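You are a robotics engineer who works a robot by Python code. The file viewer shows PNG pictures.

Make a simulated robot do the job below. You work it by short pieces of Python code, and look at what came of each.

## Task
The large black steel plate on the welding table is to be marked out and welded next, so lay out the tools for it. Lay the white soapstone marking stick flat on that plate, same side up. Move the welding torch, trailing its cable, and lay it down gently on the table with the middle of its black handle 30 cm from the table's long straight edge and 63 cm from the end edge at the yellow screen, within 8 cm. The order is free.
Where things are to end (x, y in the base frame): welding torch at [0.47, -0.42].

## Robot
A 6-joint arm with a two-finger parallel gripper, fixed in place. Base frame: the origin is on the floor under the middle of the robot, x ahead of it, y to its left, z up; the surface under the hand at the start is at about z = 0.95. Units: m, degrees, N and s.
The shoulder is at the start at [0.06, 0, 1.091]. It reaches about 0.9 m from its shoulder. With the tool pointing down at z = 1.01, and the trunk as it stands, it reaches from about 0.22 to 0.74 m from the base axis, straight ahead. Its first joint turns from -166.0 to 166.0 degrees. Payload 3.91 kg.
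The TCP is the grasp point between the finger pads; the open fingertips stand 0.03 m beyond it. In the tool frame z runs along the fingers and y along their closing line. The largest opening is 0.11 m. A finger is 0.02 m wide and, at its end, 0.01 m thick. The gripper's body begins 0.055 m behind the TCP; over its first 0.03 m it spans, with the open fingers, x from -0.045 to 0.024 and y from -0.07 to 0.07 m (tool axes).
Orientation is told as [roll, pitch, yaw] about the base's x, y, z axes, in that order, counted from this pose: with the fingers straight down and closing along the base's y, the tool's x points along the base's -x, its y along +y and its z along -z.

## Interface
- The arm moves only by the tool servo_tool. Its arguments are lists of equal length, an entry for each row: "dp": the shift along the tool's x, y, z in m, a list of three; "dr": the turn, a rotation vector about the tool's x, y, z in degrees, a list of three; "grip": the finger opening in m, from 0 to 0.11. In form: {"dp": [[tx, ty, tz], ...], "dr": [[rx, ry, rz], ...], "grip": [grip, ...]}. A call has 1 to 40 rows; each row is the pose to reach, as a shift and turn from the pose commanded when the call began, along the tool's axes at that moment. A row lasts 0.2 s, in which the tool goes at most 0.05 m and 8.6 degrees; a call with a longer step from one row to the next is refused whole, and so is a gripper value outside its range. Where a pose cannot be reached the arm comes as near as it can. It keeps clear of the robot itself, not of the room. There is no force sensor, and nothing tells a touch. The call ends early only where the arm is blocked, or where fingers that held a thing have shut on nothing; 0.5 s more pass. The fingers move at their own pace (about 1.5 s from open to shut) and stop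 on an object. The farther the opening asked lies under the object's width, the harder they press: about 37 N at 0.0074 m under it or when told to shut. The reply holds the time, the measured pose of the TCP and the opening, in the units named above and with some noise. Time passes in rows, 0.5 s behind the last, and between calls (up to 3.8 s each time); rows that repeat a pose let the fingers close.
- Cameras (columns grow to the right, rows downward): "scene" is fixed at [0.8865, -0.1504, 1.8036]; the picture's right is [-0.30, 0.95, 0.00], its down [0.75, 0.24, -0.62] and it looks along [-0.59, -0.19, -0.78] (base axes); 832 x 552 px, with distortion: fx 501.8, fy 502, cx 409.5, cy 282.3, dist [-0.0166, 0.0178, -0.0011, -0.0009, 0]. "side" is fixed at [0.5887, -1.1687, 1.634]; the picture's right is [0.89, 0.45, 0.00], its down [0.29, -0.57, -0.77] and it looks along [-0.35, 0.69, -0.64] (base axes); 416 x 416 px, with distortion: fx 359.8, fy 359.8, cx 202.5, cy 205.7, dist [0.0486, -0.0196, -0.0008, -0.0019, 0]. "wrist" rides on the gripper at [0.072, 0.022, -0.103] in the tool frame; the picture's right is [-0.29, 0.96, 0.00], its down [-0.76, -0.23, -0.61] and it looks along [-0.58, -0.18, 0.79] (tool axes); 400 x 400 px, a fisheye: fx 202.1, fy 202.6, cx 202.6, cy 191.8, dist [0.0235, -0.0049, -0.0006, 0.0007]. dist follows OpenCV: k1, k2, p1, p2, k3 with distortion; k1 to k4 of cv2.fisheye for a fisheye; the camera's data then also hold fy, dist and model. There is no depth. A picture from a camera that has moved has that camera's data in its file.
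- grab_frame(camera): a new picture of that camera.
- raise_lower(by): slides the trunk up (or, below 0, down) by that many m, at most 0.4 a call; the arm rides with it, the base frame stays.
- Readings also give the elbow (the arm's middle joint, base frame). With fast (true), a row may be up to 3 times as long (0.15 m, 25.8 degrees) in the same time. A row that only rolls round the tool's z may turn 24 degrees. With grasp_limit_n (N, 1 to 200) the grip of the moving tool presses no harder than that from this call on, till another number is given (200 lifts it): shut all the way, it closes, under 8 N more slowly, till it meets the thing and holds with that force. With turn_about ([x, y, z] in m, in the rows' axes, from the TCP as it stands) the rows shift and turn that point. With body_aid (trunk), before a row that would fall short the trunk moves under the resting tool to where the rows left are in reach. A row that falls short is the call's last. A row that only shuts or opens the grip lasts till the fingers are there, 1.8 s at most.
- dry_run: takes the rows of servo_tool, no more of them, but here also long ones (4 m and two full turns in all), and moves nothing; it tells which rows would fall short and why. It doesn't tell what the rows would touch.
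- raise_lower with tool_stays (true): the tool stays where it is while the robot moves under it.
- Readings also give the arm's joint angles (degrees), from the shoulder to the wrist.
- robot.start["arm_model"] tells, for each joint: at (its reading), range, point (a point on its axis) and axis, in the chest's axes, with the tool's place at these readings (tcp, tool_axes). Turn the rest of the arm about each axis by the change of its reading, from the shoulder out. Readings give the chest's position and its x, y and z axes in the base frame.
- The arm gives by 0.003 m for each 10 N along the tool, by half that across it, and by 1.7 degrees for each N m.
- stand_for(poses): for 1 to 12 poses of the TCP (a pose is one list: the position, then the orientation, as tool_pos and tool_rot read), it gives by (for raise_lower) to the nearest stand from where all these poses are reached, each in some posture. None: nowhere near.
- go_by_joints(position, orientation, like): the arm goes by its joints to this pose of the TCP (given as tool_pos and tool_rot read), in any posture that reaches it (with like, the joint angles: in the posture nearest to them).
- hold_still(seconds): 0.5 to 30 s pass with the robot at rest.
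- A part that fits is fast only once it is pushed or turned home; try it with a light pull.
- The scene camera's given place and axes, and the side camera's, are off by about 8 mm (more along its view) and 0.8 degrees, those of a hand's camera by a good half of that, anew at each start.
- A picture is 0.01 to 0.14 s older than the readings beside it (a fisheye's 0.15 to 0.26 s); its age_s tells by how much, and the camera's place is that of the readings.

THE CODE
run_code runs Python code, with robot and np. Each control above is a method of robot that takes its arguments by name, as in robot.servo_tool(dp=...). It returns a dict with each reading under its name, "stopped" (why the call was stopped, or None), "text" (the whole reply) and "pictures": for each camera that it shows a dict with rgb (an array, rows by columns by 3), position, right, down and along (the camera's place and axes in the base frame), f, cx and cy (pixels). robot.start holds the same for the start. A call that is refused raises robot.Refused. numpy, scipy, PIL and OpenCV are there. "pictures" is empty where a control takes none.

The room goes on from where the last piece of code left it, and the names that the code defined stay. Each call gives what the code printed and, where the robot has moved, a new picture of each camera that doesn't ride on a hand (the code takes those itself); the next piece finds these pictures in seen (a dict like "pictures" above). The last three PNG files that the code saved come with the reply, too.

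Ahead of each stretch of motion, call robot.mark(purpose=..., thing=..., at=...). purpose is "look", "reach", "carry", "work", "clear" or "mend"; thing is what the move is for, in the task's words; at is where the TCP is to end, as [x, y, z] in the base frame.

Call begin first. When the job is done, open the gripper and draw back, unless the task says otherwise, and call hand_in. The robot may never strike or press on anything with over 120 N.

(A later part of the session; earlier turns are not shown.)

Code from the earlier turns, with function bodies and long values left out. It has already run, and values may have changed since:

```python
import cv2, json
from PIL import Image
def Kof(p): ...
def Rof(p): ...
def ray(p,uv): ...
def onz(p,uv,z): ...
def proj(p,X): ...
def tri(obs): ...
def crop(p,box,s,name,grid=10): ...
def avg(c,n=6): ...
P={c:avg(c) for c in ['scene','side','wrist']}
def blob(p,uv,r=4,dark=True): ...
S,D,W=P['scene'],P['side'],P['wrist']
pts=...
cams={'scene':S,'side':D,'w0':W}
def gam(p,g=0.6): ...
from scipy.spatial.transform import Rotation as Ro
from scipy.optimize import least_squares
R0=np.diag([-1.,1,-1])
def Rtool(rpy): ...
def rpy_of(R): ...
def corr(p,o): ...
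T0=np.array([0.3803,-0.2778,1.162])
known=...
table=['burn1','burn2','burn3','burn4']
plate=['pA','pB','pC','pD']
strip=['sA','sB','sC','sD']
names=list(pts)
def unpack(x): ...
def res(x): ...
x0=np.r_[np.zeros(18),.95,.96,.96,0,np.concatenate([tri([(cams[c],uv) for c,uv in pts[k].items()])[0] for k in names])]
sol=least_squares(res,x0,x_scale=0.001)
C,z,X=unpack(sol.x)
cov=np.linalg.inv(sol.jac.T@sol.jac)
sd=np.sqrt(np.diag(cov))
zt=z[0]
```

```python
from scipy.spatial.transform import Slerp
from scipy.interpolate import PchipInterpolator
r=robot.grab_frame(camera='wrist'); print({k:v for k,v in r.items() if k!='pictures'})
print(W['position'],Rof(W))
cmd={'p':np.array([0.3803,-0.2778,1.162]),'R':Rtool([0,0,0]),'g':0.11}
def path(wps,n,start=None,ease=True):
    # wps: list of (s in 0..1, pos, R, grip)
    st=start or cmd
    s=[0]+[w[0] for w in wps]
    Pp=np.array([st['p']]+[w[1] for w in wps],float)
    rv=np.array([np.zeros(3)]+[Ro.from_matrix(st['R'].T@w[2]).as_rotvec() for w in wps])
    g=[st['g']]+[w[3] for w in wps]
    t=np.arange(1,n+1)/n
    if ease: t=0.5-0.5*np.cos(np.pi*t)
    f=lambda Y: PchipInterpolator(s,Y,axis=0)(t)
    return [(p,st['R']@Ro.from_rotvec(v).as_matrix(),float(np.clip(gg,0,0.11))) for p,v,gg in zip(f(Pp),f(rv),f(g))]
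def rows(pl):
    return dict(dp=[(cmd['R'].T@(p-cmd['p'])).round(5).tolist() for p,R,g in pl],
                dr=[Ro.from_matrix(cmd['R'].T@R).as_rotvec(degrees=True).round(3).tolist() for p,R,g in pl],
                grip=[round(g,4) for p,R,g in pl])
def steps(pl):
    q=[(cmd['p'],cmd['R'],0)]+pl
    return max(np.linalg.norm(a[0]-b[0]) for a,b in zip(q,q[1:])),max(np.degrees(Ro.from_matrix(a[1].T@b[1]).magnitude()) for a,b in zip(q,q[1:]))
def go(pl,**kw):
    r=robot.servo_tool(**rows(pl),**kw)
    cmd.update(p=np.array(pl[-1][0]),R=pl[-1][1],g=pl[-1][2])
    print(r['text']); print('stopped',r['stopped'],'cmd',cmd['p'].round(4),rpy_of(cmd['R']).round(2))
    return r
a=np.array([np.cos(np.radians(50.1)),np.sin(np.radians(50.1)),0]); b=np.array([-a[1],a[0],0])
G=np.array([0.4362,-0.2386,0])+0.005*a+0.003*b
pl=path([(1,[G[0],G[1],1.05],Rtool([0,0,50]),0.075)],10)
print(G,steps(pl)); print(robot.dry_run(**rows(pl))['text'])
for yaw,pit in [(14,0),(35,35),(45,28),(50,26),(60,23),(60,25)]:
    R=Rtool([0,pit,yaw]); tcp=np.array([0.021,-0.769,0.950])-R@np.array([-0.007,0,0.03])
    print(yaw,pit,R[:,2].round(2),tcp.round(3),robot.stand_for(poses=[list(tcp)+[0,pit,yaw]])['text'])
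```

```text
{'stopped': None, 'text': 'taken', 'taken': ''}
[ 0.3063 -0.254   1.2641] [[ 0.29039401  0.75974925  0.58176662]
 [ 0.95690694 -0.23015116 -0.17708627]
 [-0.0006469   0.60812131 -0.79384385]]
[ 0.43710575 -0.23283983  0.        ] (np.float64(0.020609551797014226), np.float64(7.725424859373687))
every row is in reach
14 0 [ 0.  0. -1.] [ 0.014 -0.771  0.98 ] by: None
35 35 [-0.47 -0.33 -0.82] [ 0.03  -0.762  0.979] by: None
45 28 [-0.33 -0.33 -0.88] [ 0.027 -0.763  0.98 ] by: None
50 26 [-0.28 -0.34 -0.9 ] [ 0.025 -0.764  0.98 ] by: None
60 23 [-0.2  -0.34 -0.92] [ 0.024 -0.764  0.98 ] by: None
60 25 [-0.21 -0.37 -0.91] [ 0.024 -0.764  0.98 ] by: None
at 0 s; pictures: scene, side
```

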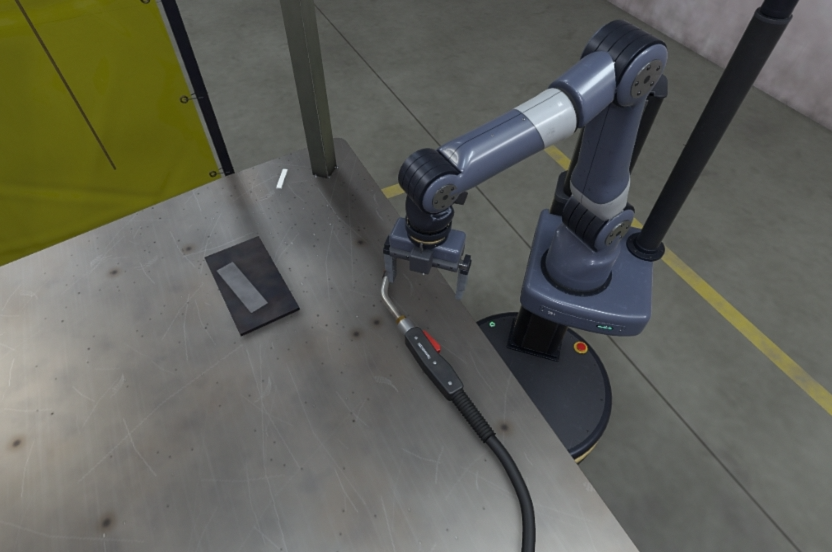

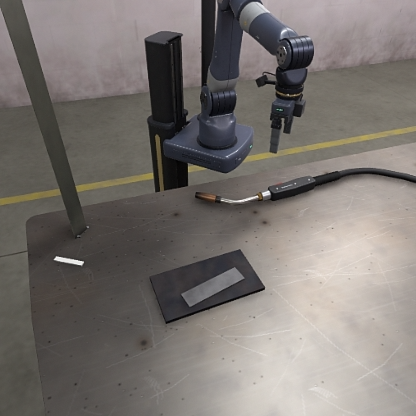

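```python
sh=np.array([0.0603,0,1.091])
for yaw in (14,25,35,45,55,65,80,104):
    for pit in range(16,72,3):
        R=Rtool([0,pit,yaw]); tcp=np.array([0.021,-0.769,0.950])-R@np.array([-0.007,0,0.03])
        t=robot.dry_run(**rows([(tcp+[0.1,0.1,0.1],R,0.04),(tcp,R,0.04)]))['text']
        if t.startswith('every'):
            print(yaw,pit,'wrist dist',np.linalg.norm(tcp-0.205*R[:,2]-sh).round(4),robot.stand_for(poses=[list(tcp)+[0,pit,yaw]])['text'],'| before:',last); break
        last=t
    else: print(yaw,'none',t)
```

```text
14 none would fall short: row 2 (row 2: joint 3 at its end (1 is at the shoulder); short by 0.087 m and 0.0 degrees; no clear posture reaches the last pose from here; it does with the tool turned by [-10.0, -2.0, 28.0] degrees about the base axes; with body_aid the robot looks for a place from which the rows are in reach)
25 55 wrist dist 0.7018 by: None | before: would fall short: row 2 (row 2: joint 3 at its end (1 is at the shoulder); short by 0.006 m and 0.0 degrees; no clear posture reaches the last pose from here; it does with the tool turned by [-17.0, -8.0, 24.0] degrees about the base axes; with body_aid the robot looks for a place from which the rows are in reach)
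35 34 wrist dist 0.7022 by: None | before: would fall short: row 2 (row 2: joint 3 at its end (1 is at the shoulder); short by 0.016 m and 0.0 degrees; no clear posture reaches the last pose from here; it does with the tool turned by [-21.0, -15.0, 15.0] degrees about the base axes; with body_aid the robot looks for a place from which the rows are in reach)
45 28 wrist dist 0.6997 by: None | before: would fall short: row 2 (row 2: joint 3 at its end (1 is at the shoulder); short by 0.012 m and 0.0 degrees; no clear posture reaches the last pose from here; it does with the tool turned by [-19.0, -19.0, 13.0] degrees about the base axes; with body_aid the robot looks for a place from which the rows are in reach)
55 25 wrist dist 0.697 by: None | before: would fall short: row 2 (row 2: joint 3 at its end (1 is at the shoulder); short by 0.012 m and 0.0 degrees; no clear posture reaches the last pose from here; it does with the tool turned by [-29.0, -4.0, 8.0] degrees about the base axes; with body_aid the robot looks for a place from which the rows are in reach)
65 22 wrist dist 0.6996 by: None | before: would fall short: row 2 (row 2: joint 3 at its end (1 is at the shoulder); short by 0.02 m and 0.0 degrees; no clear posture reaches the last pose from here; it does with the tool turned by [-28.0, -9.0, 7.0] degrees about the base axes; with body_aid the robot looks for a place from which the rows are in reach)
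80 22 wrist dist 0.6937 by: None | before: would fall short: row 2 (row 2: joint 3, 6 at its end (1 is at the shoulder); short by 0.01 m and 0.0 degrees; no clear posture reaches the last pose from here; it does with the tool turned by [-24.0, -16.0, 7.0] degrees about the base axes; with body_aid the robot looks for a place from which the rows are in reach)
104 61 wrist dist 0.58 by: 0.0 | before: would fall short: row 1, 2 (row 1: joint 6 at its end (1 is at the shoulder); short by 0.045 m and 11.0 degrees; another posture of the arm reaches the last pose; with body_aid the robot looks for a place from which the rows are in reach)
at 0 s; pictures: scene, side
```

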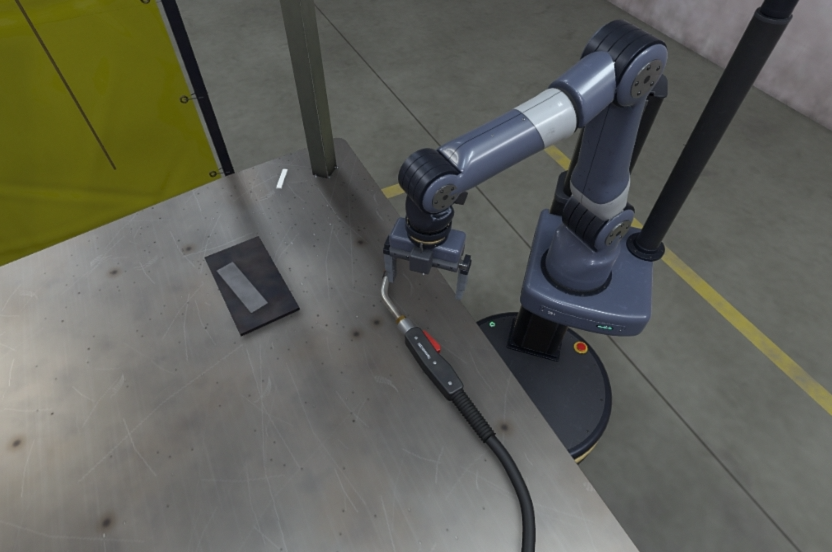

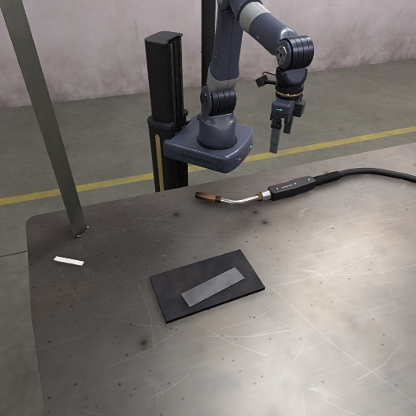

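```python
robot.mark(purpose='reach',thing='welding torch',at=[float(G[0]),float(G[1]),0.984])
r=go(path([(1,[G[0],G[1],1.05],Rtool([0,0,50]),0.075)],10))
V={'w0':W}; RD={'w0':robot.start}; CM={'w0':dict(p=T0,R=R0,g=0.11)}
def snap(n,r):
    V[n]=avg('wrist'); RD[n]=r; CM[n]=dict(cmd); print(V[n]['position'])
    return V[n]
snap('w1',r); crop(V['w1'],(0,0,400,400),3,'a.png',20)
```

```text
time: 3.1
tool_pos: [0.436, -0.232, 1.052]
tool_rot: [0.2, -0.1, 50.0]
opening: 0.0749
joint angles: [31.8, 28.8, 0.0, 86.0, 0.2, 65.3, -81.8]
elbow: [0.185, -0.076, 1.422]
joints allow a turn about the tool's z of: [250.0, -90.0]
trunk travel left (down, up): [-0.531, 0.059]
chest position: [0.0008, 0.0004, 1.0911]
chest axes: [[1.0, 0.0, -0.0005], [0.0, 1.0, 0.0001], [0.0005, -0.0001, 1.0]]
stopped None cmd [ 0.4371 -0.2328  1.05  ] [ 0.  0. 50.]
[ 0.3719 -0.2748  1.1543]
at 3 s; pictures: scene, side, a.png
```

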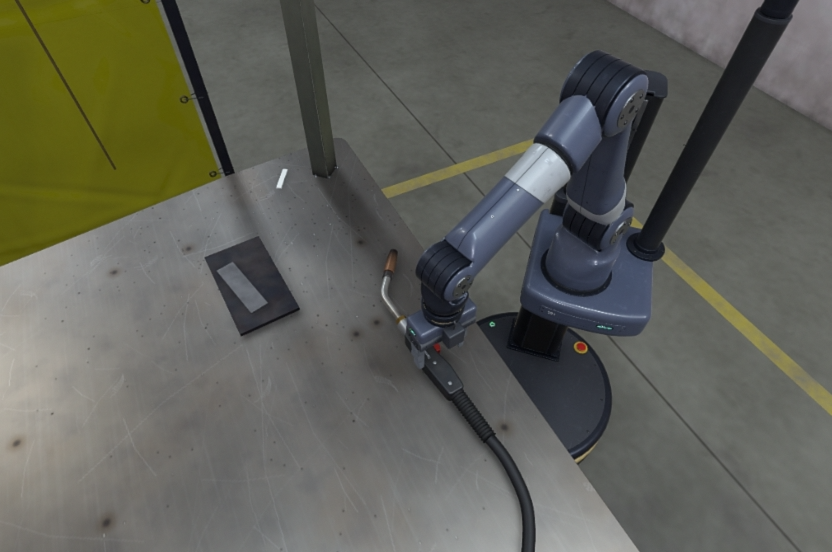

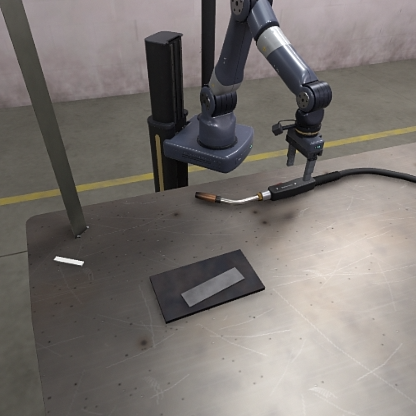

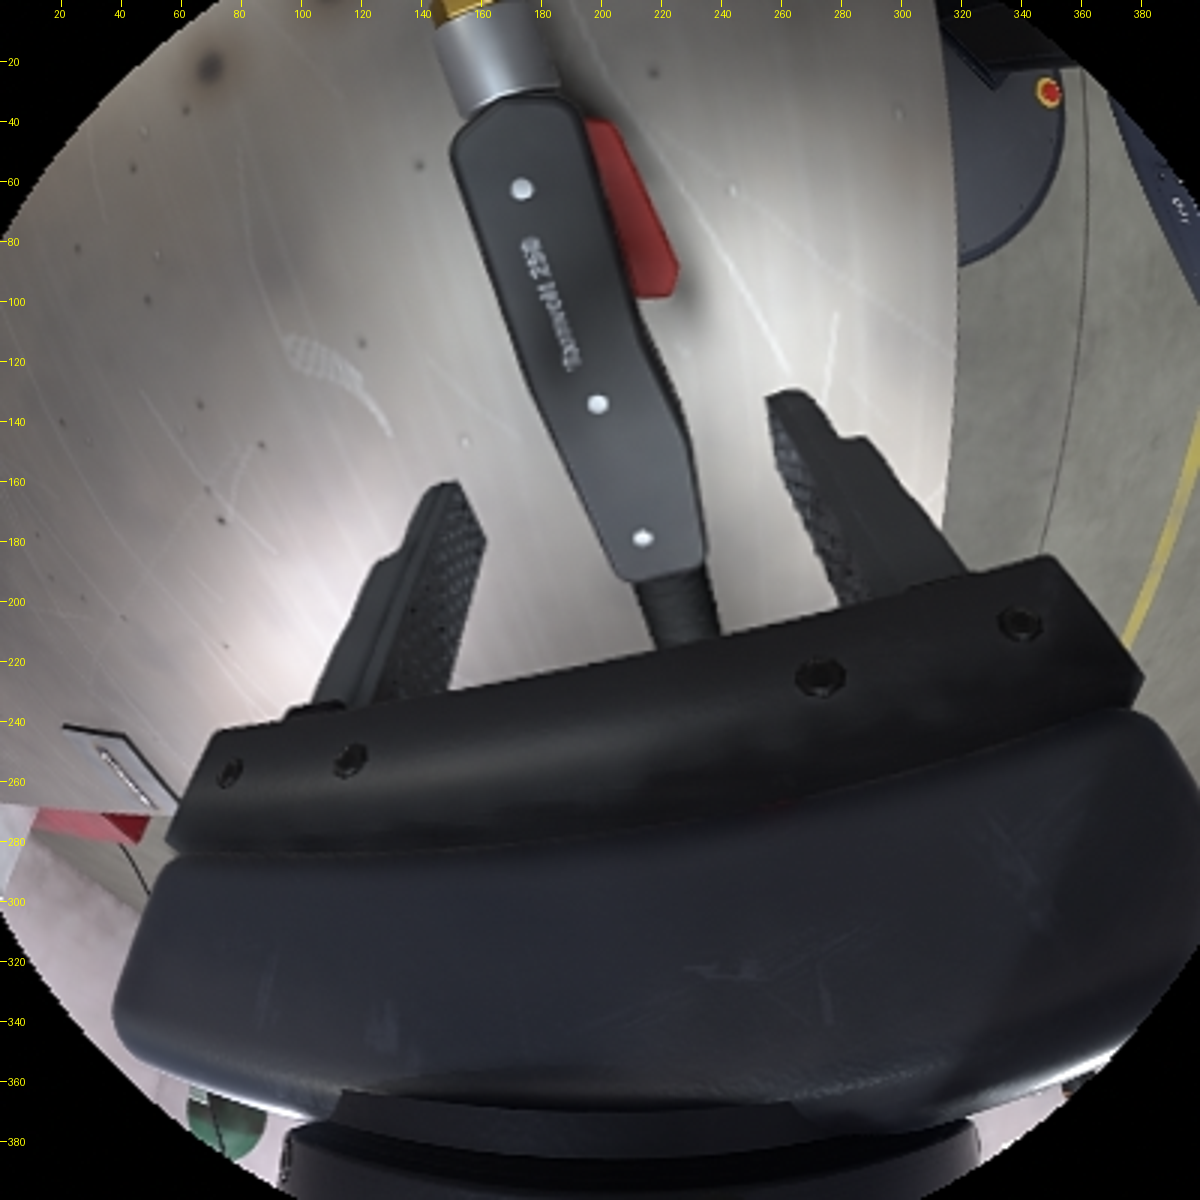

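```python
W1=V['w1']
pts['scr1']['w1']=blob(W1,(173.5,62.5),7,False); pts['scr2']['w1']=blob(W1,(199,134),6,False); pts['scr3']['w1']=blob(W1,(214,179),6,False)
pts['burn2']['w1']=blob(W1,(69.5,22),8)
c1=corr(W1,sol.x[12:18])
for k in ['scr1','scr2','scr3','burn2']: print(k,pts[k]['w1'],proj(c1,X[names.index(k)]).round(1))
for i,(uv,dk) in enumerate([((217.5,24),1),((139.5,54.5),1),((120.3,114),1),((73.3,173),1),((86.5,147.7),1),((66.3,134.5),1),((48.7,99.7),1),((44,55.5),1),((61.5,36.3),1),((244,63),0),((154.7,146.5),0)]):
    u1=blob(W1,uv,3,bool(dk)); Xp=onz(c1,u1,zt); u0p=proj(C['w0'],Xp); u0=blob(W,u0p,3,bool(dk))
    print(i,u1,Xp.round(3),u0p.round(1),u0)
    pts['t%d'%i]={'w1':u1,'w0':u0}; table.append('t%d'%i)
print('sample',onz(c1,[(20.5,241),(41,244),(58,266),(41,270)],zt).round(3))
crop(gam(W1),(120,110,300,210),6,'a.png')
crop(gam(W1),(0,220,80,310),8,'b.png')
```

```text
scr1 (173.6, 63.0) [174.9  60.6]
scr2 (198.9, 134.01) [199.9 131.8]
scr3 (213.81, 178.82) [214.6 176.9]
burn2 (69.75, 22.47) [71.3 20.3]
0 (217.44, 23.91) [ 0.347 -0.278  0.949] [197.4  81.2] (196.85, 80.41)
1 (139.38, 54.77) [ 0.409 -0.324  0.949] [181.3 126.5] (181.3, 124.86)
2 (120.27, 114.01) [ 0.473 -0.315  0.949] [198.7 158.3] (198.17, 156.82)
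3 (73.3, 173.12) [ 0.58  -0.349  0.949] [198.6 206.8] (198.09, 205.66)
4 (86.63, 147.8) [ 0.532 -0.339  0.949] [195.9 187.8] (195.57, 186.64)
5 (66.3, 134.52) [ 0.528 -0.371  0.949] [179.8 190.2] (179.39, 188.76)
6 (48.66, 99.55) [ 0.496 -0.408  0.949] [156.2 181.7] (156.02, 180.43)
7 (43.98, 55.86) [ 0.45  -0.431  0.949] [134.7 165.2] (132.0, 170.41)
8 (61.58, 36.36) [ 0.423 -0.416  0.949] [135.4 150.1] (134.08, 145.58)
9 (244.39, 63.73) [ 0.364 -0.236  0.949] [228.   84.5] (227.4, 83.47)
10 (154.68, 147.09) [ 0.488 -0.265  0.949] [228.8 158.9] (229.0, 158.0)
sample [[ 0.871 -0.47   0.949]
 [ 0.825 -0.405  0.949]
 [ 0.899 -0.36   0.949]
 [ 0.992 -0.418  0.949]]
at 3 s; pictures: a.png, b.png
```

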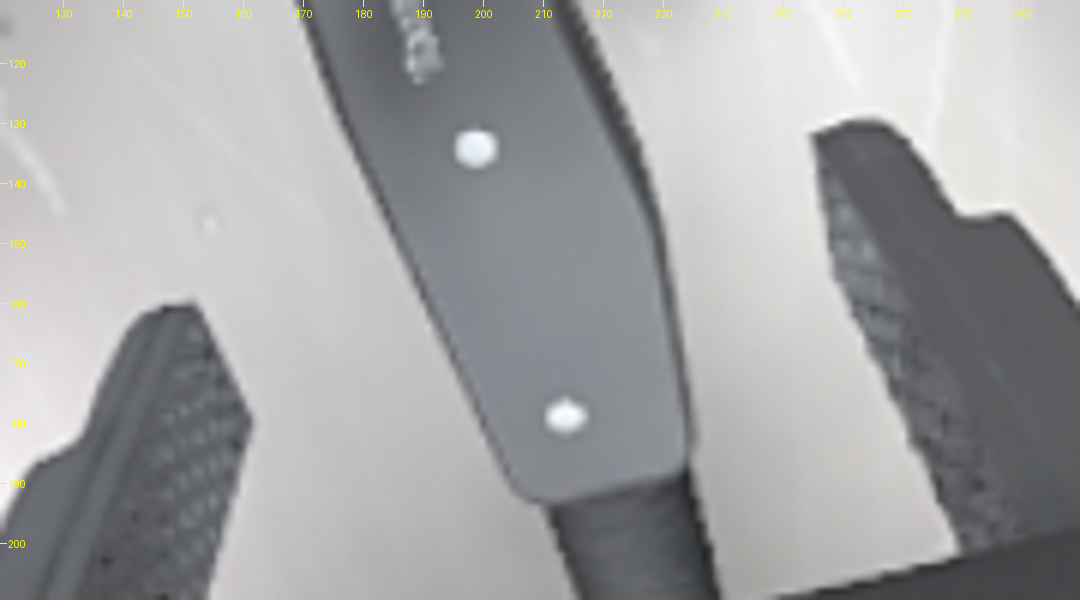

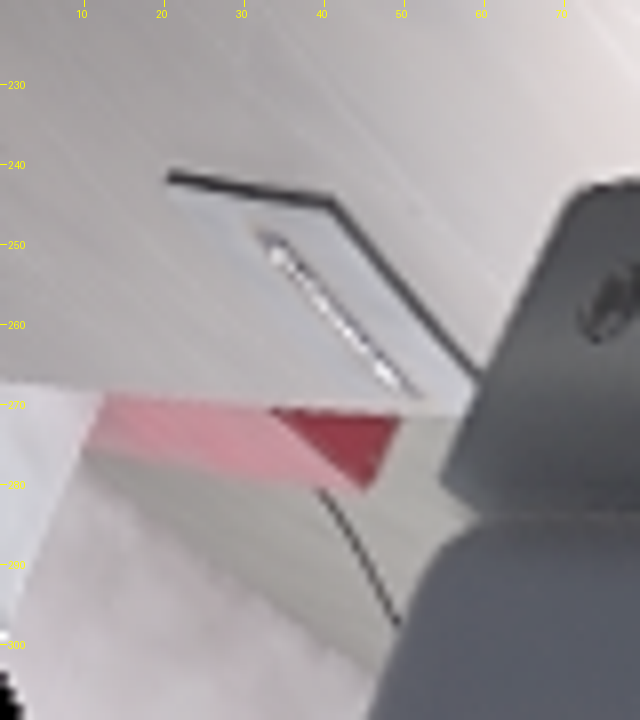

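```python
for k in ('t7','t8'): pts.pop(k); table.remove(k)
# fingertip corners: (view, side sign, x sign, uv)
fing=[('w0',-1,1,(132,165.8)),('w0',-1,-1,(142.6,185)),('w0',1,1,(278.5,126)),
      ('w1',-1,1,(152,159.5)),('w1',-1,-1,(161.6,180)),('w1',1,1,(254.4,131.8)),('w1',1,-1,(258.3,155.5))]
def BA(verbose=True):
    global names
    names=list(pts); vs=[v for v in V if any(v in o for o in pts.values())]; nv=len(vs)
    o0=25+6*nv
    def unpack(x):
        C={'scene':corr(S,x[0:6]),'side':corr(D,x[6:12])}
        for i,v in enumerate(vs): C[v]=corr(corr(V[v],x[25+6*i:31+6*i]),x[12:18])
        return C,x[18:25],x[o0:].reshape(-1,3)
    obs={c:([i for i,k in enumerate(names) if c in pts[k]],np.array([pts[k][c] for k in names if c in pts[k]])) for c in ['scene','side']+vs}
    def res(x):
        C,z,X=unpack(x); r=[]
        sg=np.array([.006,.006,.012,.009,.009,.009])
        r+=[x[0:6]/sg,x[6:12]/sg,x[12:18]/(sg*.6),[z[3]/0.002,z[4]/0.001,z[5]/0.002,z[6]/0.002]]
        r.append((x[25:o0].reshape(-1,6)/[.0005,.0005,.0005,.002,.002,.002]).ravel())
        for c,(ii,uv) in obs.items(): r.append(((proj(C[c],X[ii])-uv)/0.35).ravel())
        for i,k in enumerate(names):
            for j,g in enumerate((table,plate,strip)):
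                if k in g: r.append([(X[i,2]-z[j]-z[5]*(X[i,0]-.4)-z[6]*(X[i,1]+.4))/0.0002])
        for c,t,uv in known[3:]: r.append((proj(C[c],T0+R0@(np.array(t)+[0,0,z[3]]))-uv)/0.8)
        ct=corr(WT,x[12:18])
        for v,s,sx,uv in fing: r.append((proj(ct,[sx*(0.01+z[4]),s*RD[v]['opening']/2,0.03+z[3]])-uv)/0.5)
        return np.concatenate(r)
    x0=np.r_[np.zeros(18),.95,.96,.96,0,0,0,0,np.zeros(6*nv)]
    x0[:18]=OFF
    C0,_,_=unpack(x0)
    x0=np.r_[x0,np.concatenate([onz(C0[list(pts[k])[0]],list(pts[k].values())[0],0.95) if k in table else tri([(C0[c],uv) for c,uv in pts[k].items()])[0] for k in names])]
    sol=least_squares(res,x0,x_scale=0.001,loss='soft_l1',f_scale=2.0,max_nfev=25); C,z,X=unpack(sol.x)
    sd=np.sqrt(np.diag(np.linalg.inv(sol.jac.T@sol.jac)))
    if verbose:
        print('cost',sol.cost,len(sol.fun)-len(sol.x)); print(sol.x[:18].reshape(3,6).round(4)); print('z',z.round(4),'sd',sd[18:25].round(4))
        print(vs); print(sol.x[25:o0].reshape(-1,6).round(4)); print('finger res',sol.fun[-2*len(fing):].round(1))
    return sol,C,z,dict(zip(names,X))
# wrist camera in the tool frame
WT=dict(W); Rw=R0.T@Rof(W)
print(R0.T@(W['position']-T0), Rtool(RD['w1']['tool_rot']).T@(W1['position']-RD['w1']['tool_pos']))
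WT['position']=np.array([0.072,0.022,-0.103]); WT['right'],WT['down'],WT['along']=Rw.T
OFF=sol.x[:18].copy()
sol,C,z,XX=BA(); OFF=sol.x[:18].copy()
for k in ['scr1','scr2','scr3','soap']: print(k,XX[k].round(4))
a=XX['scr3']-XX['scr1']; a[2]=0; a/=np.linalg.norm(a); b=np.array([-a[1],a[0],0]); print(np.degrees(np.arctan2(a[1],a[0])))
for uv,zz in [((168.5,110),0),((176,130),0),((192,162),0),((204,190),0),((214,112),0),((227.5,146),0),((235,185),0),((150,50),0),((192,38),0),((222,98),-.01)]:
    q=onz(C['w1'],uv,XX['scr2'][2]-0.002+zz)-G; print(uv,round(q@a,4),round(q@b,4))
```

```text
[ 0.074   0.0238 -0.1021] [ 0.07381073  0.02194955 -0.10235299]
cost 16.33559972920222 97
[[ 0.0032  0.0003 -0.0095 -0.0022  0.0041 -0.0022]
 [ 0.0027 -0.0037  0.0153 -0.005   0.0035  0.0009]
 [-0.0014  0.0026  0.0093 -0.0072 -0.0022 -0.0017]]
z [ 0.9484  0.9574  0.9631  0.0003 -0.0006 -0.0001  0.0001] sd [0.0023 0.0023 0.0023 0.0018 0.0002 0.0018 0.0018]
['w0', 'w1']
[[-0.0002  0.0004  0.     -0.0013 -0.0007 -0.0004]
 [ 0.0003 -0.0001  0.0001  0.      0.0005  0.0009]]
finger res [-0.4  0.3 -0.1  0.4 -0.1  0.2 -0.  -0.   0.8 -0.3 -0.5 -0.5  0.2 -0.4]
scr1 [ 0.3946 -0.2874  0.9815]
scr2 [ 0.4359 -0.2379  0.9811]
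scr3 [ 0.4678 -0.2     0.9814]
soap [ 0.0219 -0.7677  0.9534]
50.03545622403883
(168.5, 110) -0.0331 -0.0204
(176, 130) -0.0138 -0.0207
(192, 162) 0.0215 -0.0176
(204, 190) 0.0571 -0.0164
(214, 112) -0.0196 0.0157
(227.5, 146) 0.0149 0.019
(235, 185) 0.0604 0.0164
(150, 50) -0.0862 -0.0167
(192, 38) -0.0838 0.017
(222, 98) -0.0273 0.0257
at 3 s; pictures: none, as the robot has not moved
```

```python
G2=G-0.001*b
robot.mark(purpose='reach',thing='welding torch',at=[float(G2[0]),float(G2[1]),0.983])
Rg=Rtool([0,0,50]); pg=np.array([G2[0],G2[1],0.9825])
pl=path([(1,pg,Rg,0.06)],5)+[(pg,Rg,0.0)]
r=go(pl)
snap('w2',r); crop(V['w2'],(0,0,400,400),3,'a.png',20)
```

```text
time: 5.4
tool_pos: [0.4356, -0.2328, 0.9833]
tool_rot: [0.1, 0.0, 50.0]
opening: 0.0414
joint angles: [31.8, 35.1, 0.0, 90.0, 0.0, 55.0, -81.7]
elbow: [0.2145, -0.0972, 1.4031]
joints allow a turn about the tool's z of: [250.0, -90.0]
trunk travel left (down, up): [-0.531, 0.059]
chest position: [0.0008, 0.0004, 1.0911]
chest axes: [[1.0, 0.0, -0.0005], [0.0, 1.0, 0.0001], [0.0005, -0.0001, 1.0]]
stopped None cmd [ 0.4379 -0.2335  0.9825] [ 0.  0. 50.]
[ 0.3745 -0.2739  1.0861]
at 5 s; pictures: scene, side, a.png
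```

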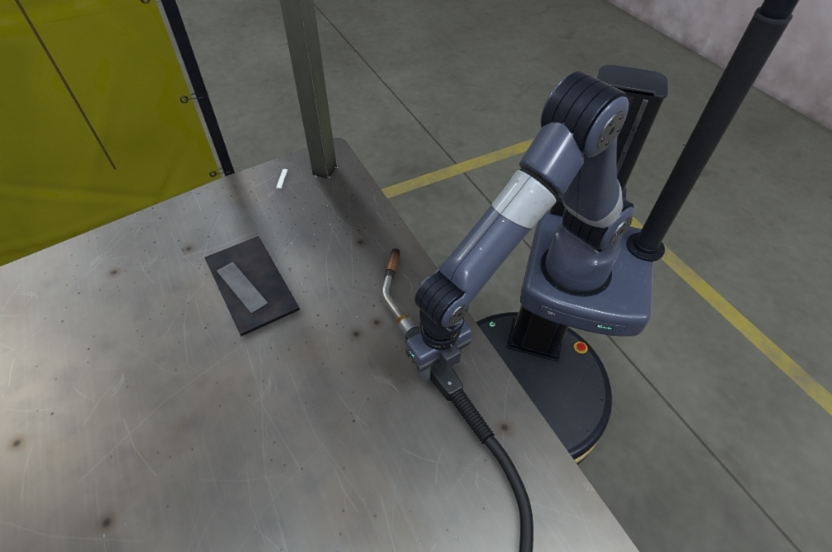

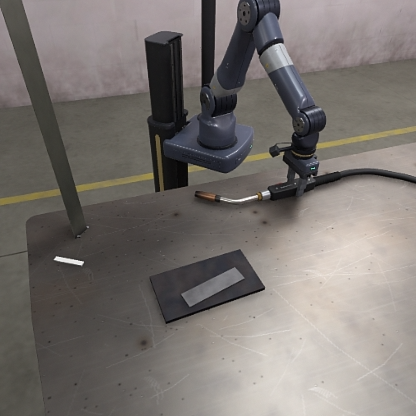

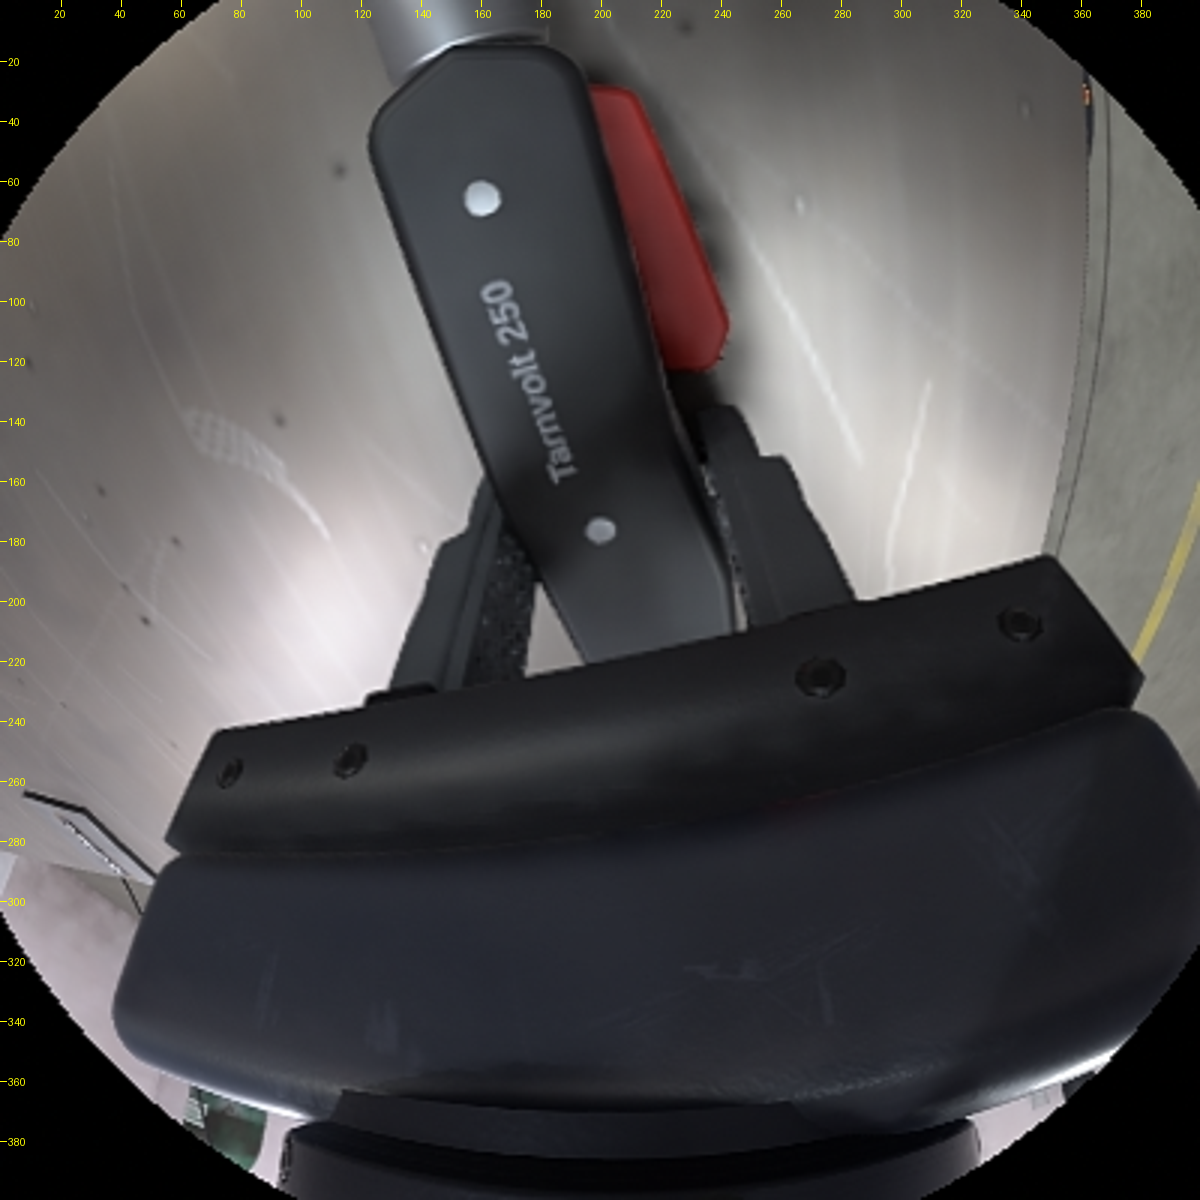

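```python
pt=np.array([0.483,-0.410,0.9825]); Rt=Rtool([0,0,42])
robot.mark(purpose='carry',thing='welding torch',at=pt.tolist())
pl=path([(0.2,pg+[0.003,-0.012,0.038],Rtool([0,0,49.5]),0),(0.6,(pg*0.42+pt*0.58)+[0,0,0.05],Rtool([0,0,45]),0),(1,pt+[0,0,0.03],Rt,0)],15)
print(steps(pl))
r=go(pl)
snap('w3',r); crop(V['w3'],(0,0,400,400),2,'a.png',20)
```

```text
(np.float64(0.028306427005783175), np.float64(1.3767988222448873))
time: 8.8
tool_pos: [0.4817, -0.4094, 1.0134]
tool_rot: [0.3, -0.2, 43.0]
opening: 0.0411
joint angles: [44.3, 52.8, 0.0, 52.3, 0.2, 75.2, -87.3]
elbow: [0.2537, -0.1905, 1.3371]
joints allow a turn about the tool's z of: [250.0, -80.0]
trunk travel left (down, up): [-0.531, 0.059]
chest position: [0.0021, -0.0007, 1.0915]
chest axes: [[1.0, 0.0, -0.0012], [0.0, 1.0, 0.0008], [0.0012, -0.0008, 1.0]]
stopped None cmd [ 0.483  -0.41    1.0125] [ 0.  0. 42.]
[ 0.4141 -0.4455  1.1163]
at 9 s; pictures: scene, side, a.png
```

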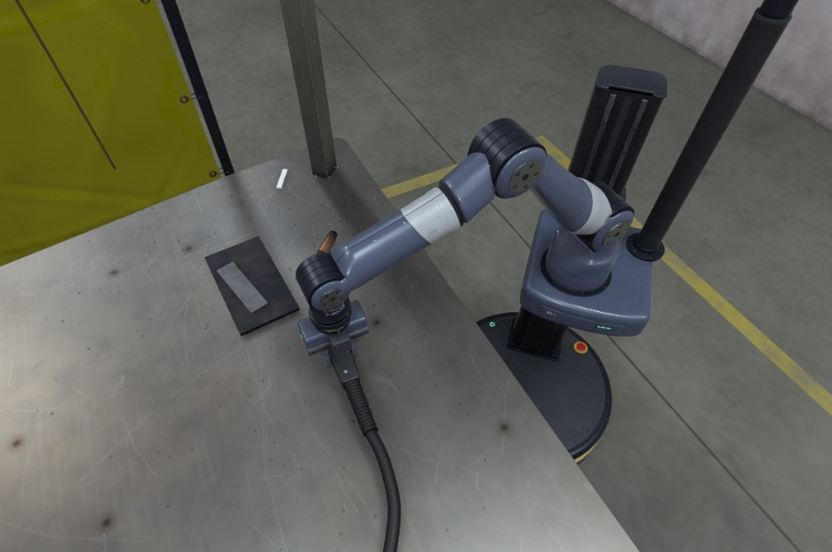

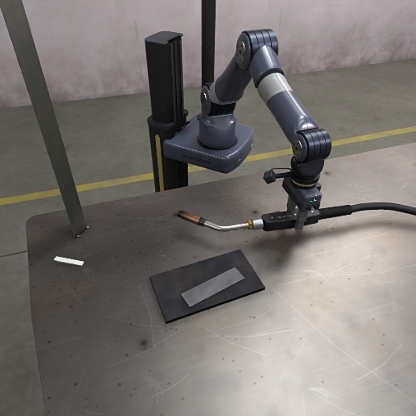

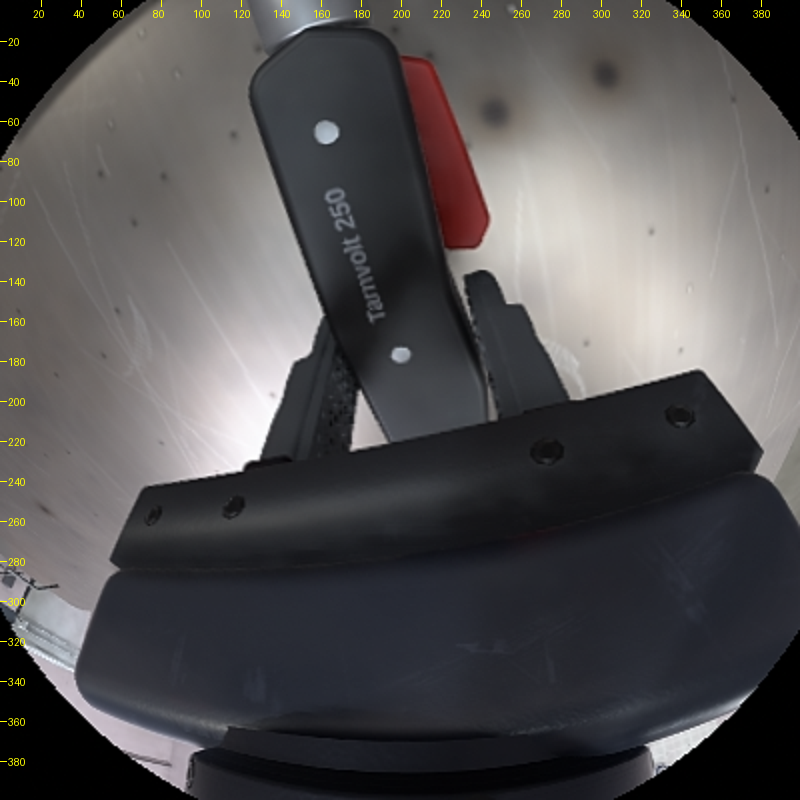

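```python
pd_=pt+[-0.002,0.002,-0.0003]; Rd=Rtool([0,0,43.5])
robot.mark(purpose='carry',thing='welding torch',at=pd_.tolist())
r=go(path([(1,pd_,Rd,0)],7))
snap('w4',r)
robot.mark(purpose='clear',thing='welding torch',at=[float(pd_[0]),float(pd_[1]),1.07])
pl=[(pd_,Rd,0.046),(pd_,Rd,0.068)]
pl+=path([(1,pd_+[0,0,0.085],Rd,0.068)],5,start=dict(p=pd_,R=Rd,g=0.068))
r=go(pl)
snap('w5',r); crop(V['w5'],(0,0,400,400),3,'a.png',20)
```

```text
time: 10.4
tool_pos: [0.4807, -0.4079, 0.9828]
tool_rot: [-0.1, -1.2, 43.6]
opening: 0.0411
joint angles: [44.6, 54.1, 0.0, 55.2, 1.2, 70.5, -88.7]
elbow: [0.2583, -0.1934, 1.3283]
joints allow a turn about the tool's z of: [260.0, -80.0]
trunk travel left (down, up): [-0.531, 0.059]
chest position: [0.002, -0.0005, 1.0915]
chest axes: [[1.0, 0.0, -0.0011], [0.0, 1.0, 0.0007], [0.0011, -0.0007, 1.0]]
stopped None cmd [ 0.481  -0.408   0.9822] [ 0.   0.  43.5]
[ 0.4104 -0.4434  1.0856]
time: 12.8
tool_pos: [0.4799, -0.4081, 1.0679]
tool_rot: [0.1, 0.0, 43.3]
opening: 0.0687
joint angles: [44.2, 49.4, 0.0, 48.8, 0.0, 81.9, -87.5]
elbow: [0.2459, -0.1786, 1.3512]
joints allow a turn about the tool's z of: [260.0, -80.0]
trunk travel left (down, up): [-0.531, 0.059]
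chest position: [0.0016, -0.0004, 1.0915]
chest axes: [[1.0, 0.0, -0.0007], [0.0, 1.0, 0.0006], [0.0007, -0.0006, 1.0]]
stopped None cmd [ 0.481  -0.408   1.0672] [ 0.   0.  43.5]
[ 0.4116 -0.4412  1.1706]
at 13 s; pictures: scene, side, a.png
```

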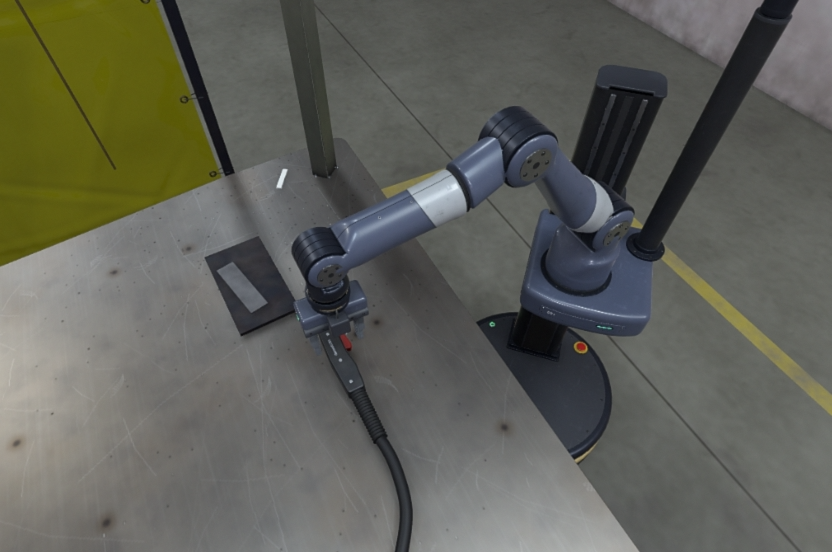

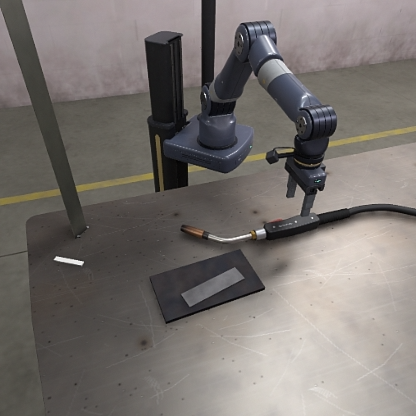

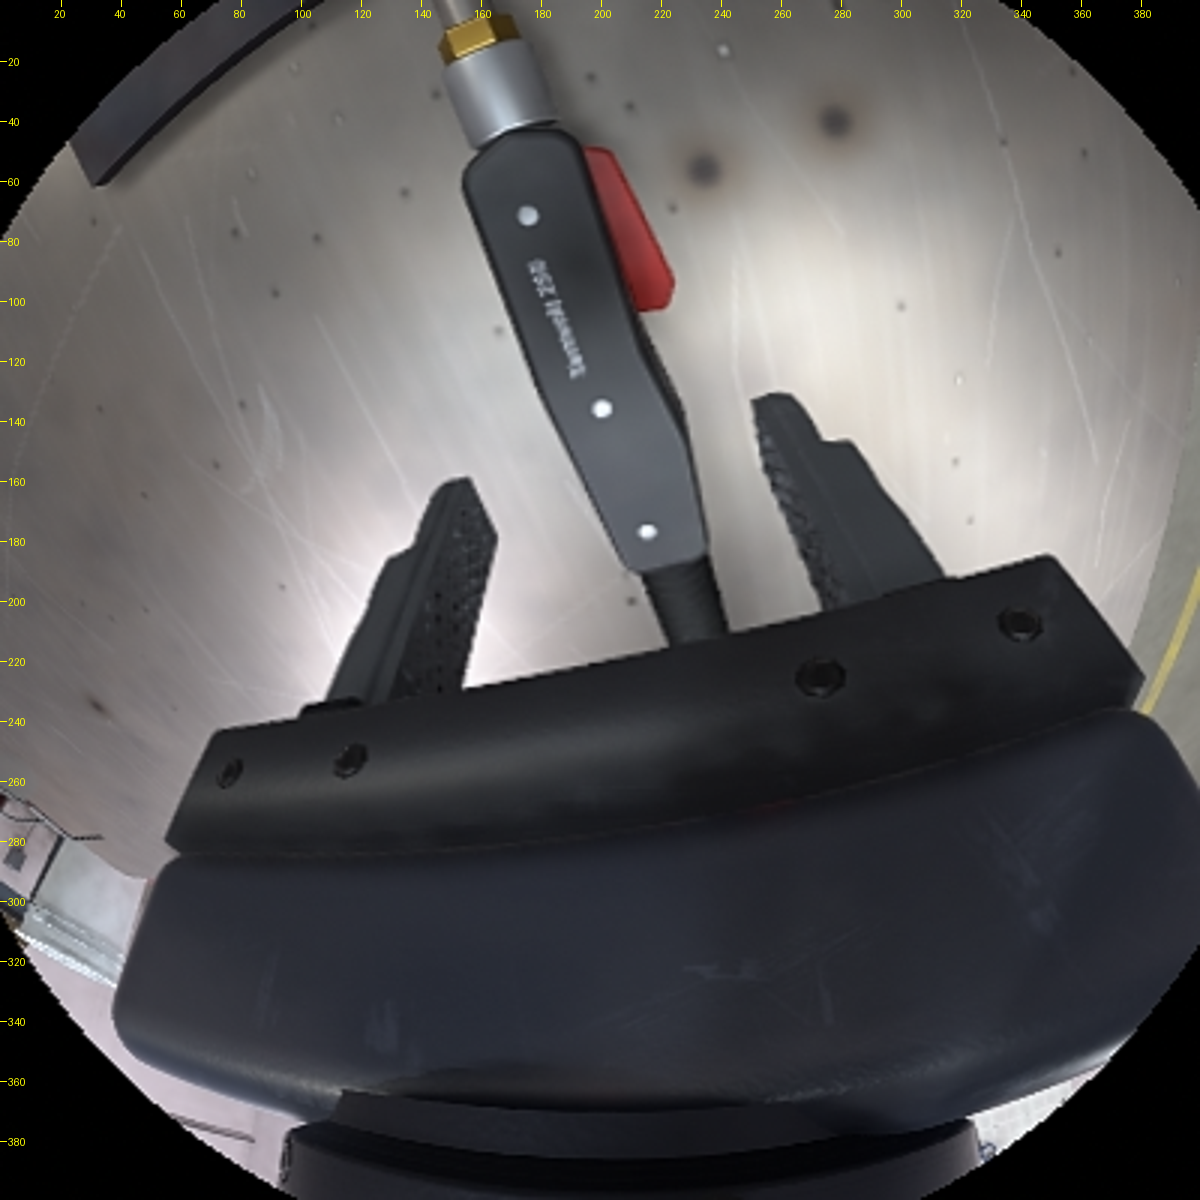

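```python
from scipy import ndimage as ndi
def spots(p,sig=1.2,thr=2.5):
    g=np.asarray(p['rgb'],float).mean(2)
    dog=ndi.gaussian_filter(g,sig*2)-ndi.gaussian_filter(g,sig)
    bg=ndi.median_filter(g,9)
    flat=(ndi.maximum_filter(bg,9)-ndi.minimum_filter(bg,9)<22)&(bg>62)
    out=[]
    for sgn in (1,-1):
        d=dog*sgn
        m=(d==ndi.maximum_filter(d,5))&(d>thr)&flat
        for v,u in zip(*np.nonzero(m)):
            if min(u,v)<3 or u>g.shape[1]-4 or v>g.shape[0]-4: continue
            H=np.array([[d[v,u+1]+d[v,u-1]-2*d[v,u],(d[v+1,u+1]+d[v-1,u-1]-d[v+1,u-1]-d[v-1,u+1])/4],[0,d[v+1,u]+d[v-1,u]-2*d[v,u]]]);H[1,0]=H[0,1]
            e=np.linalg.eigvalsh(H)
            if e[1]>=0 or e[0]/e[1]>2.2: continue
            o=-np.linalg.solve(H,[(d[v,u+1]-d[v,u-1])/2,(d[v+1,u]-d[v-1,u])/2])
            out.append((u+o[0],v+o[1],sgn))
    return np.array(out)
def automatch(views,tol=0.004):
    for k in [k for k in pts if k[0] in 't']: pts.pop(k); table.remove(k)
    L=[]
    for v in views:
        p={'scene':S,'side':D}.get(v) or V[v]
        c=C[v] if v in C else corr(p,OFF[12:18])
        sp=spots(p,0.9 if v in('scene','side') else 1.2)
        Xw=onz(c,sp[:,:2],z[0]); dz=ray(c,sp[:,:2])[:,2]
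        L+=[(v,s,x) for s,x,d in zip(sp,Xw,dz) if d<-0.4]
    Xs=np.array([l[2] for l in L]); used=set(); n=0
    for i,l in enumerate(L):
        if i in used: continue
        dd=np.linalg.norm(Xs-l[2],axis=1)
        nb=[j for j in np.nonzero(dd<tol)[0] if L[j][1][2]==l[1][2] and j not in used]
        wide=[L[j][0] for j in np.nonzero(dd<2*tol)[0] if L[j][1][2]==l[1][2]]
        vv=[L[j][0] for j in nb]
        if len(nb)>=2 and len(set(wide))==len(wide) and (sum(v[0]=='w' for v in vv)>=2 or len(nb)>=3):
            pts['t%d'%n]={L[j][0]:tuple(L[j][1][:2]) for j in nb}; table.append('t%d'%n); n+=1; used|=set(nb)
    print(n,{v:sum(v in o for k,o in pts.items()) for v in views})
automatch(['w5','w1','w0','w2','w3','w4','scene','side'])
W5=V['w5']
pts['burn1']['w5']=blob(W5,(278,40),9); pts['burn2']['w5']=blob(W5,(234.5,57),9); pts['pC']['w5']=(30.5,61.5)
import time; t=time.time()
sol,C,z,XX=BA(); OFF=sol.x[:18].copy(); print(time.time()-t)
for k in plate+strip+['soap']: print(k,XX[k].round(4))
h=onz(C['w5'],[(175,44),(221,187.5)],XX['scr2'][2]); print('handle ends',h.round(3),'mid',h.mean(0).round(3))
for v in V:
    Rv=Rof(V[v])@Rw.T; tp=V[v]['position']-Rv@WT['position']
    print(v,(tp-CM[v]['p']).round(4),(np.array(RD[v]['tool_pos'])-CM[v]['p']).round(4),(rpy_of(Rv)-rpy_of(CM[v]['R'])).round(2))
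```

```text
51 {'w5': 21, 'w1': 19, 'w0': 42, 'w2': 9, 'w3': 19, 'w4': 14, 'scene': 62, 'side': 56}
cost 944.301643113062 371
[[ 0.0034 -0.0014 -0.0104 -0.0036  0.0039 -0.0011]
 [ 0.0031 -0.0051  0.0156 -0.0055  0.0039  0.0006]
 [-0.0014  0.0032  0.0082 -0.008  -0.0019  0.0001]]
z [ 0.9499  0.9603  0.9646 -0.0008 -0.0006 -0.0004  0.0004] sd [0.002  0.0021 0.002  0.0019 0.0002 0.0015 0.0015]
['w0', 'w1', 'w2', 'w3', 'w4', 'w5']
[[-0.0001  0.0006  0.     -0.0026 -0.0004 -0.0009]
 [ 0.0001  0.0005  0.0003 -0.0006 -0.0001  0.0008]
 [-0.0003 -0.0008 -0.0017  0.002  -0.0006 -0.0001]
 [ 0.0024  0.      0.      0.      0.0032 -0.0005]
 [-0.      0.0004 -0.0002  0.0005  0.0007  0.0018]
 [ 0.0005 -0.0009  0.0007  0.0001 -0.0003  0.0009]]
finger res [-0.4  0.6 -0.1  0.6 -0.6  0.1 -0.1  0.2  0.8 -0.2 -0.9 -0.5 -0.2 -0.6]
5.071131944656372
pA [ 0.3247 -0.8073  0.9601]
pB [ 0.2283 -0.7234  0.9602]
pC [ 0.4025 -0.5568  0.9603]
pD [ 0.4796 -0.629   0.9601]
sA [ 0.3534 -0.7573  0.9645]
sB [ 0.3196 -0.737   0.9645]
sC [ 0.3963 -0.609   0.9645]
sD [ 0.4299 -0.6305  0.9645]
soap [ 0.0226 -0.7669  0.9545]
handle ends [[ 0.418 -0.464  0.983]
 [ 0.531 -0.359  0.983]] mid [ 0.475 -0.412  0.983]
w0 [-0.002   0.0018 -0.0009] [0. 0. 0.] [0. 0. 0.]
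w1 [-0.0022 -0.0006  0.0013] [-0.0011  0.0008  0.002 ] [ 0.26 -0.11 -0.13]
w2 [-0.0003  0.0006  0.0006] [-0.0023  0.0007  0.0008] [ 0.07 -0.01 -0.09]
w3 [-0.0014 -0.0018  0.0009] [-0.0013  0.0006  0.0009] [ 0.44 -0.21  0.86]
w4 [-0.0019 -0.0001  0.0019] [-0.0003  0.0001  0.0006] [-0.02 -1.16  0.28]
w5 [-0.002   0.0006  0.0005] [-0.0011 -0.0001  0.0007] [ 0.19 -0.13 -0.2 ]
at 13 s; pictures: none, as the robot has not moved
```

```python
pts['pD']['w5']=pts['pC'].pop('w5')
RAW={}
def fuse():
    for v in V:
        if v not in RAW: RAW[v]=dict(V[v])
    dd=[]
    for v in RAW:
        Rv=Rof(RAW[v])@Rw.T; tp=RAW[v]['position']-Rv@WT['position']
        dd.append([tp-CM[v]['p'],np.array(RD[v]['tool_pos'])-CM[v]['p']])
    dd=np.array(dd); off=dd.mean((0,1)); print('off',dd.mean(0).round(4),dd.std(0).round(4))
    for v,d in zip(RAW,dd):
        Rv=Ro.from_matrix([Rof(RAW[v])@Rw.T,Rtool(RD[v]['tool_rot'])]).mean().as_matrix()
        tp=CM[v]['p']+0.25*d[0]+0.45*d[1]+0.3*off
        V[v]=dict(RAW[v]); V[v]['position']=tp+Rv@WT['position']; V[v]['right'],V[v]['down'],V[v]['along']=(Rv@Rw).T
        V[v]['tcp']=tp; V[v]['Rt']=Rv
    return off
off=fuse()
sol,C,z,XX=BA(False); OFF=sol.x[:18].copy()
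automatch(['w5','w1','w0','w2','w3','w4','scene','side'],0.003)
sol,C,z,XX=BA(); OFF=sol.x[:18].copy()
for k in plate+strip+['soap']: print(k,XX[k].round(4))
zt=z[0]
print('soap scene',onz(C['scene'],[(282.2,168.1),(287.6,168.5),(281.1,187.3),(275.7,187.1)],zt+0.005).round(4))
print('soap side',onz(C['side'],[(56,255.5),(84,260.7),(81.3,264.5),(53,258.7)],zt+0.005).round(4))
print('post',onz(C['scene'],[(312.2,174.3),(327.5,177.8),(336.5,166.5)],zt).round(4),onz(C['side'],[(74.7,238.5),(87,227.5)],zt).round(4))
for c,p in (('scene',S),('side',D)):
    im=cv2.resize(p['rgb'],None,fx=2,fy=2)
    for x,y in [(-0.02,-0.701),(-0.02,-0.652),(-0.07,-0.652),(-0.07,-0.701)]:
        for u in proj(C[c],[[x,y,zz] for zz in np.arange(0.95,1.5,0.03)]): cv2.circle(im,(int(u[0]*2+.5),int(u[1]*2+.5)),2,(255,0,0),-1)
    Image.fromarray(im[:560,:900]).save(c+'p.png')
```

```text
off [[-0.0016  0.0001  0.0007]
 [-0.001   0.0004  0.0008]] [[0.0007 0.0011 0.0009]
 [0.0007 0.0004 0.0006]]
51 {'w5': 24, 'w1': 19, 'w0': 42, 'w2': 9, 'w3': 19, 'w4': 14, 'scene': 63, 'side': 57}
cost 41.55693432633561 375
[[ 0.0038 -0.0018 -0.0151 -0.0049  0.003  -0.0039]
 [ 0.0033 -0.0022  0.0093 -0.0054  0.0028 -0.0022]
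 [-0.0019  0.0025  0.0091 -0.0068  0.0009 -0.0012]]
z [ 0.9474  0.9564  0.9618  0.0004 -0.0005  0.0001  0.0008] sd [0.0019 0.002  0.002  0.0018 0.0002 0.0015 0.0015]
['w0', 'w1', 'w2', 'w3', 'w4', 'w5']
[[ 0.0004  0.0001 -0.0005 -0.001   0.0003 -0.0002]
 [ 0.      0.      0.     -0.0002 -0.0011  0.0015]
 [-0.0005 -0.0002 -0.0005  0.0006 -0.0014 -0.0004]
 [ 0.0003 -0.0002  0.0002  0.0004  0.0019 -0.0004]
 [-0.0006  0.0005 -0.0006  0.0008  0.0006 -0.0001]
 [ 0.0002 -0.0007  0.0012 -0.0003 -0.0002  0.0003]]
finger res [-0.1  0.3  0.1  0.5 -0.5  0.5  0.3 -0.   1.1 -0.2 -0.7 -0.3 -0.1 -0.2]
pA [ 0.3256 -0.8109  0.956 ]
pB [ 0.2282 -0.7267  0.9561]
pC [ 0.3851 -0.5457  0.9562]
pD [ 0.4816 -0.6313  0.9562]
sA [ 0.3548 -0.7604  0.9615]
sB [ 0.3207 -0.7401  0.9615]
sC [ 0.3976 -0.6111  0.9616]
sD [ 0.4314 -0.6325  0.9616]
soap [ 0.0218 -0.7711  0.9512]
soap scene [[-0.0137 -0.7865  0.9524]
 [-0.0167 -0.7721  0.9524]
 [ 0.0558 -0.7546  0.9524]
 [ 0.0594 -0.7681  0.9524]]
soap side [[-0.0168 -0.7734  0.9524]
 [ 0.0566 -0.7556  0.9524]
 [ 0.0591 -0.768   0.9524]
 [-0.0155 -0.7847  0.9524]]
post [[-0.0207 -0.7035  0.9474]
 [-0.0204 -0.6595  0.9474]
 [-0.0702 -0.655   0.9474]] [[-0.0219 -0.7033  0.9474]
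 [-0.0218 -0.6555  0.9474]]
at 13 s; pictures: scenep.png, sidep.png
```

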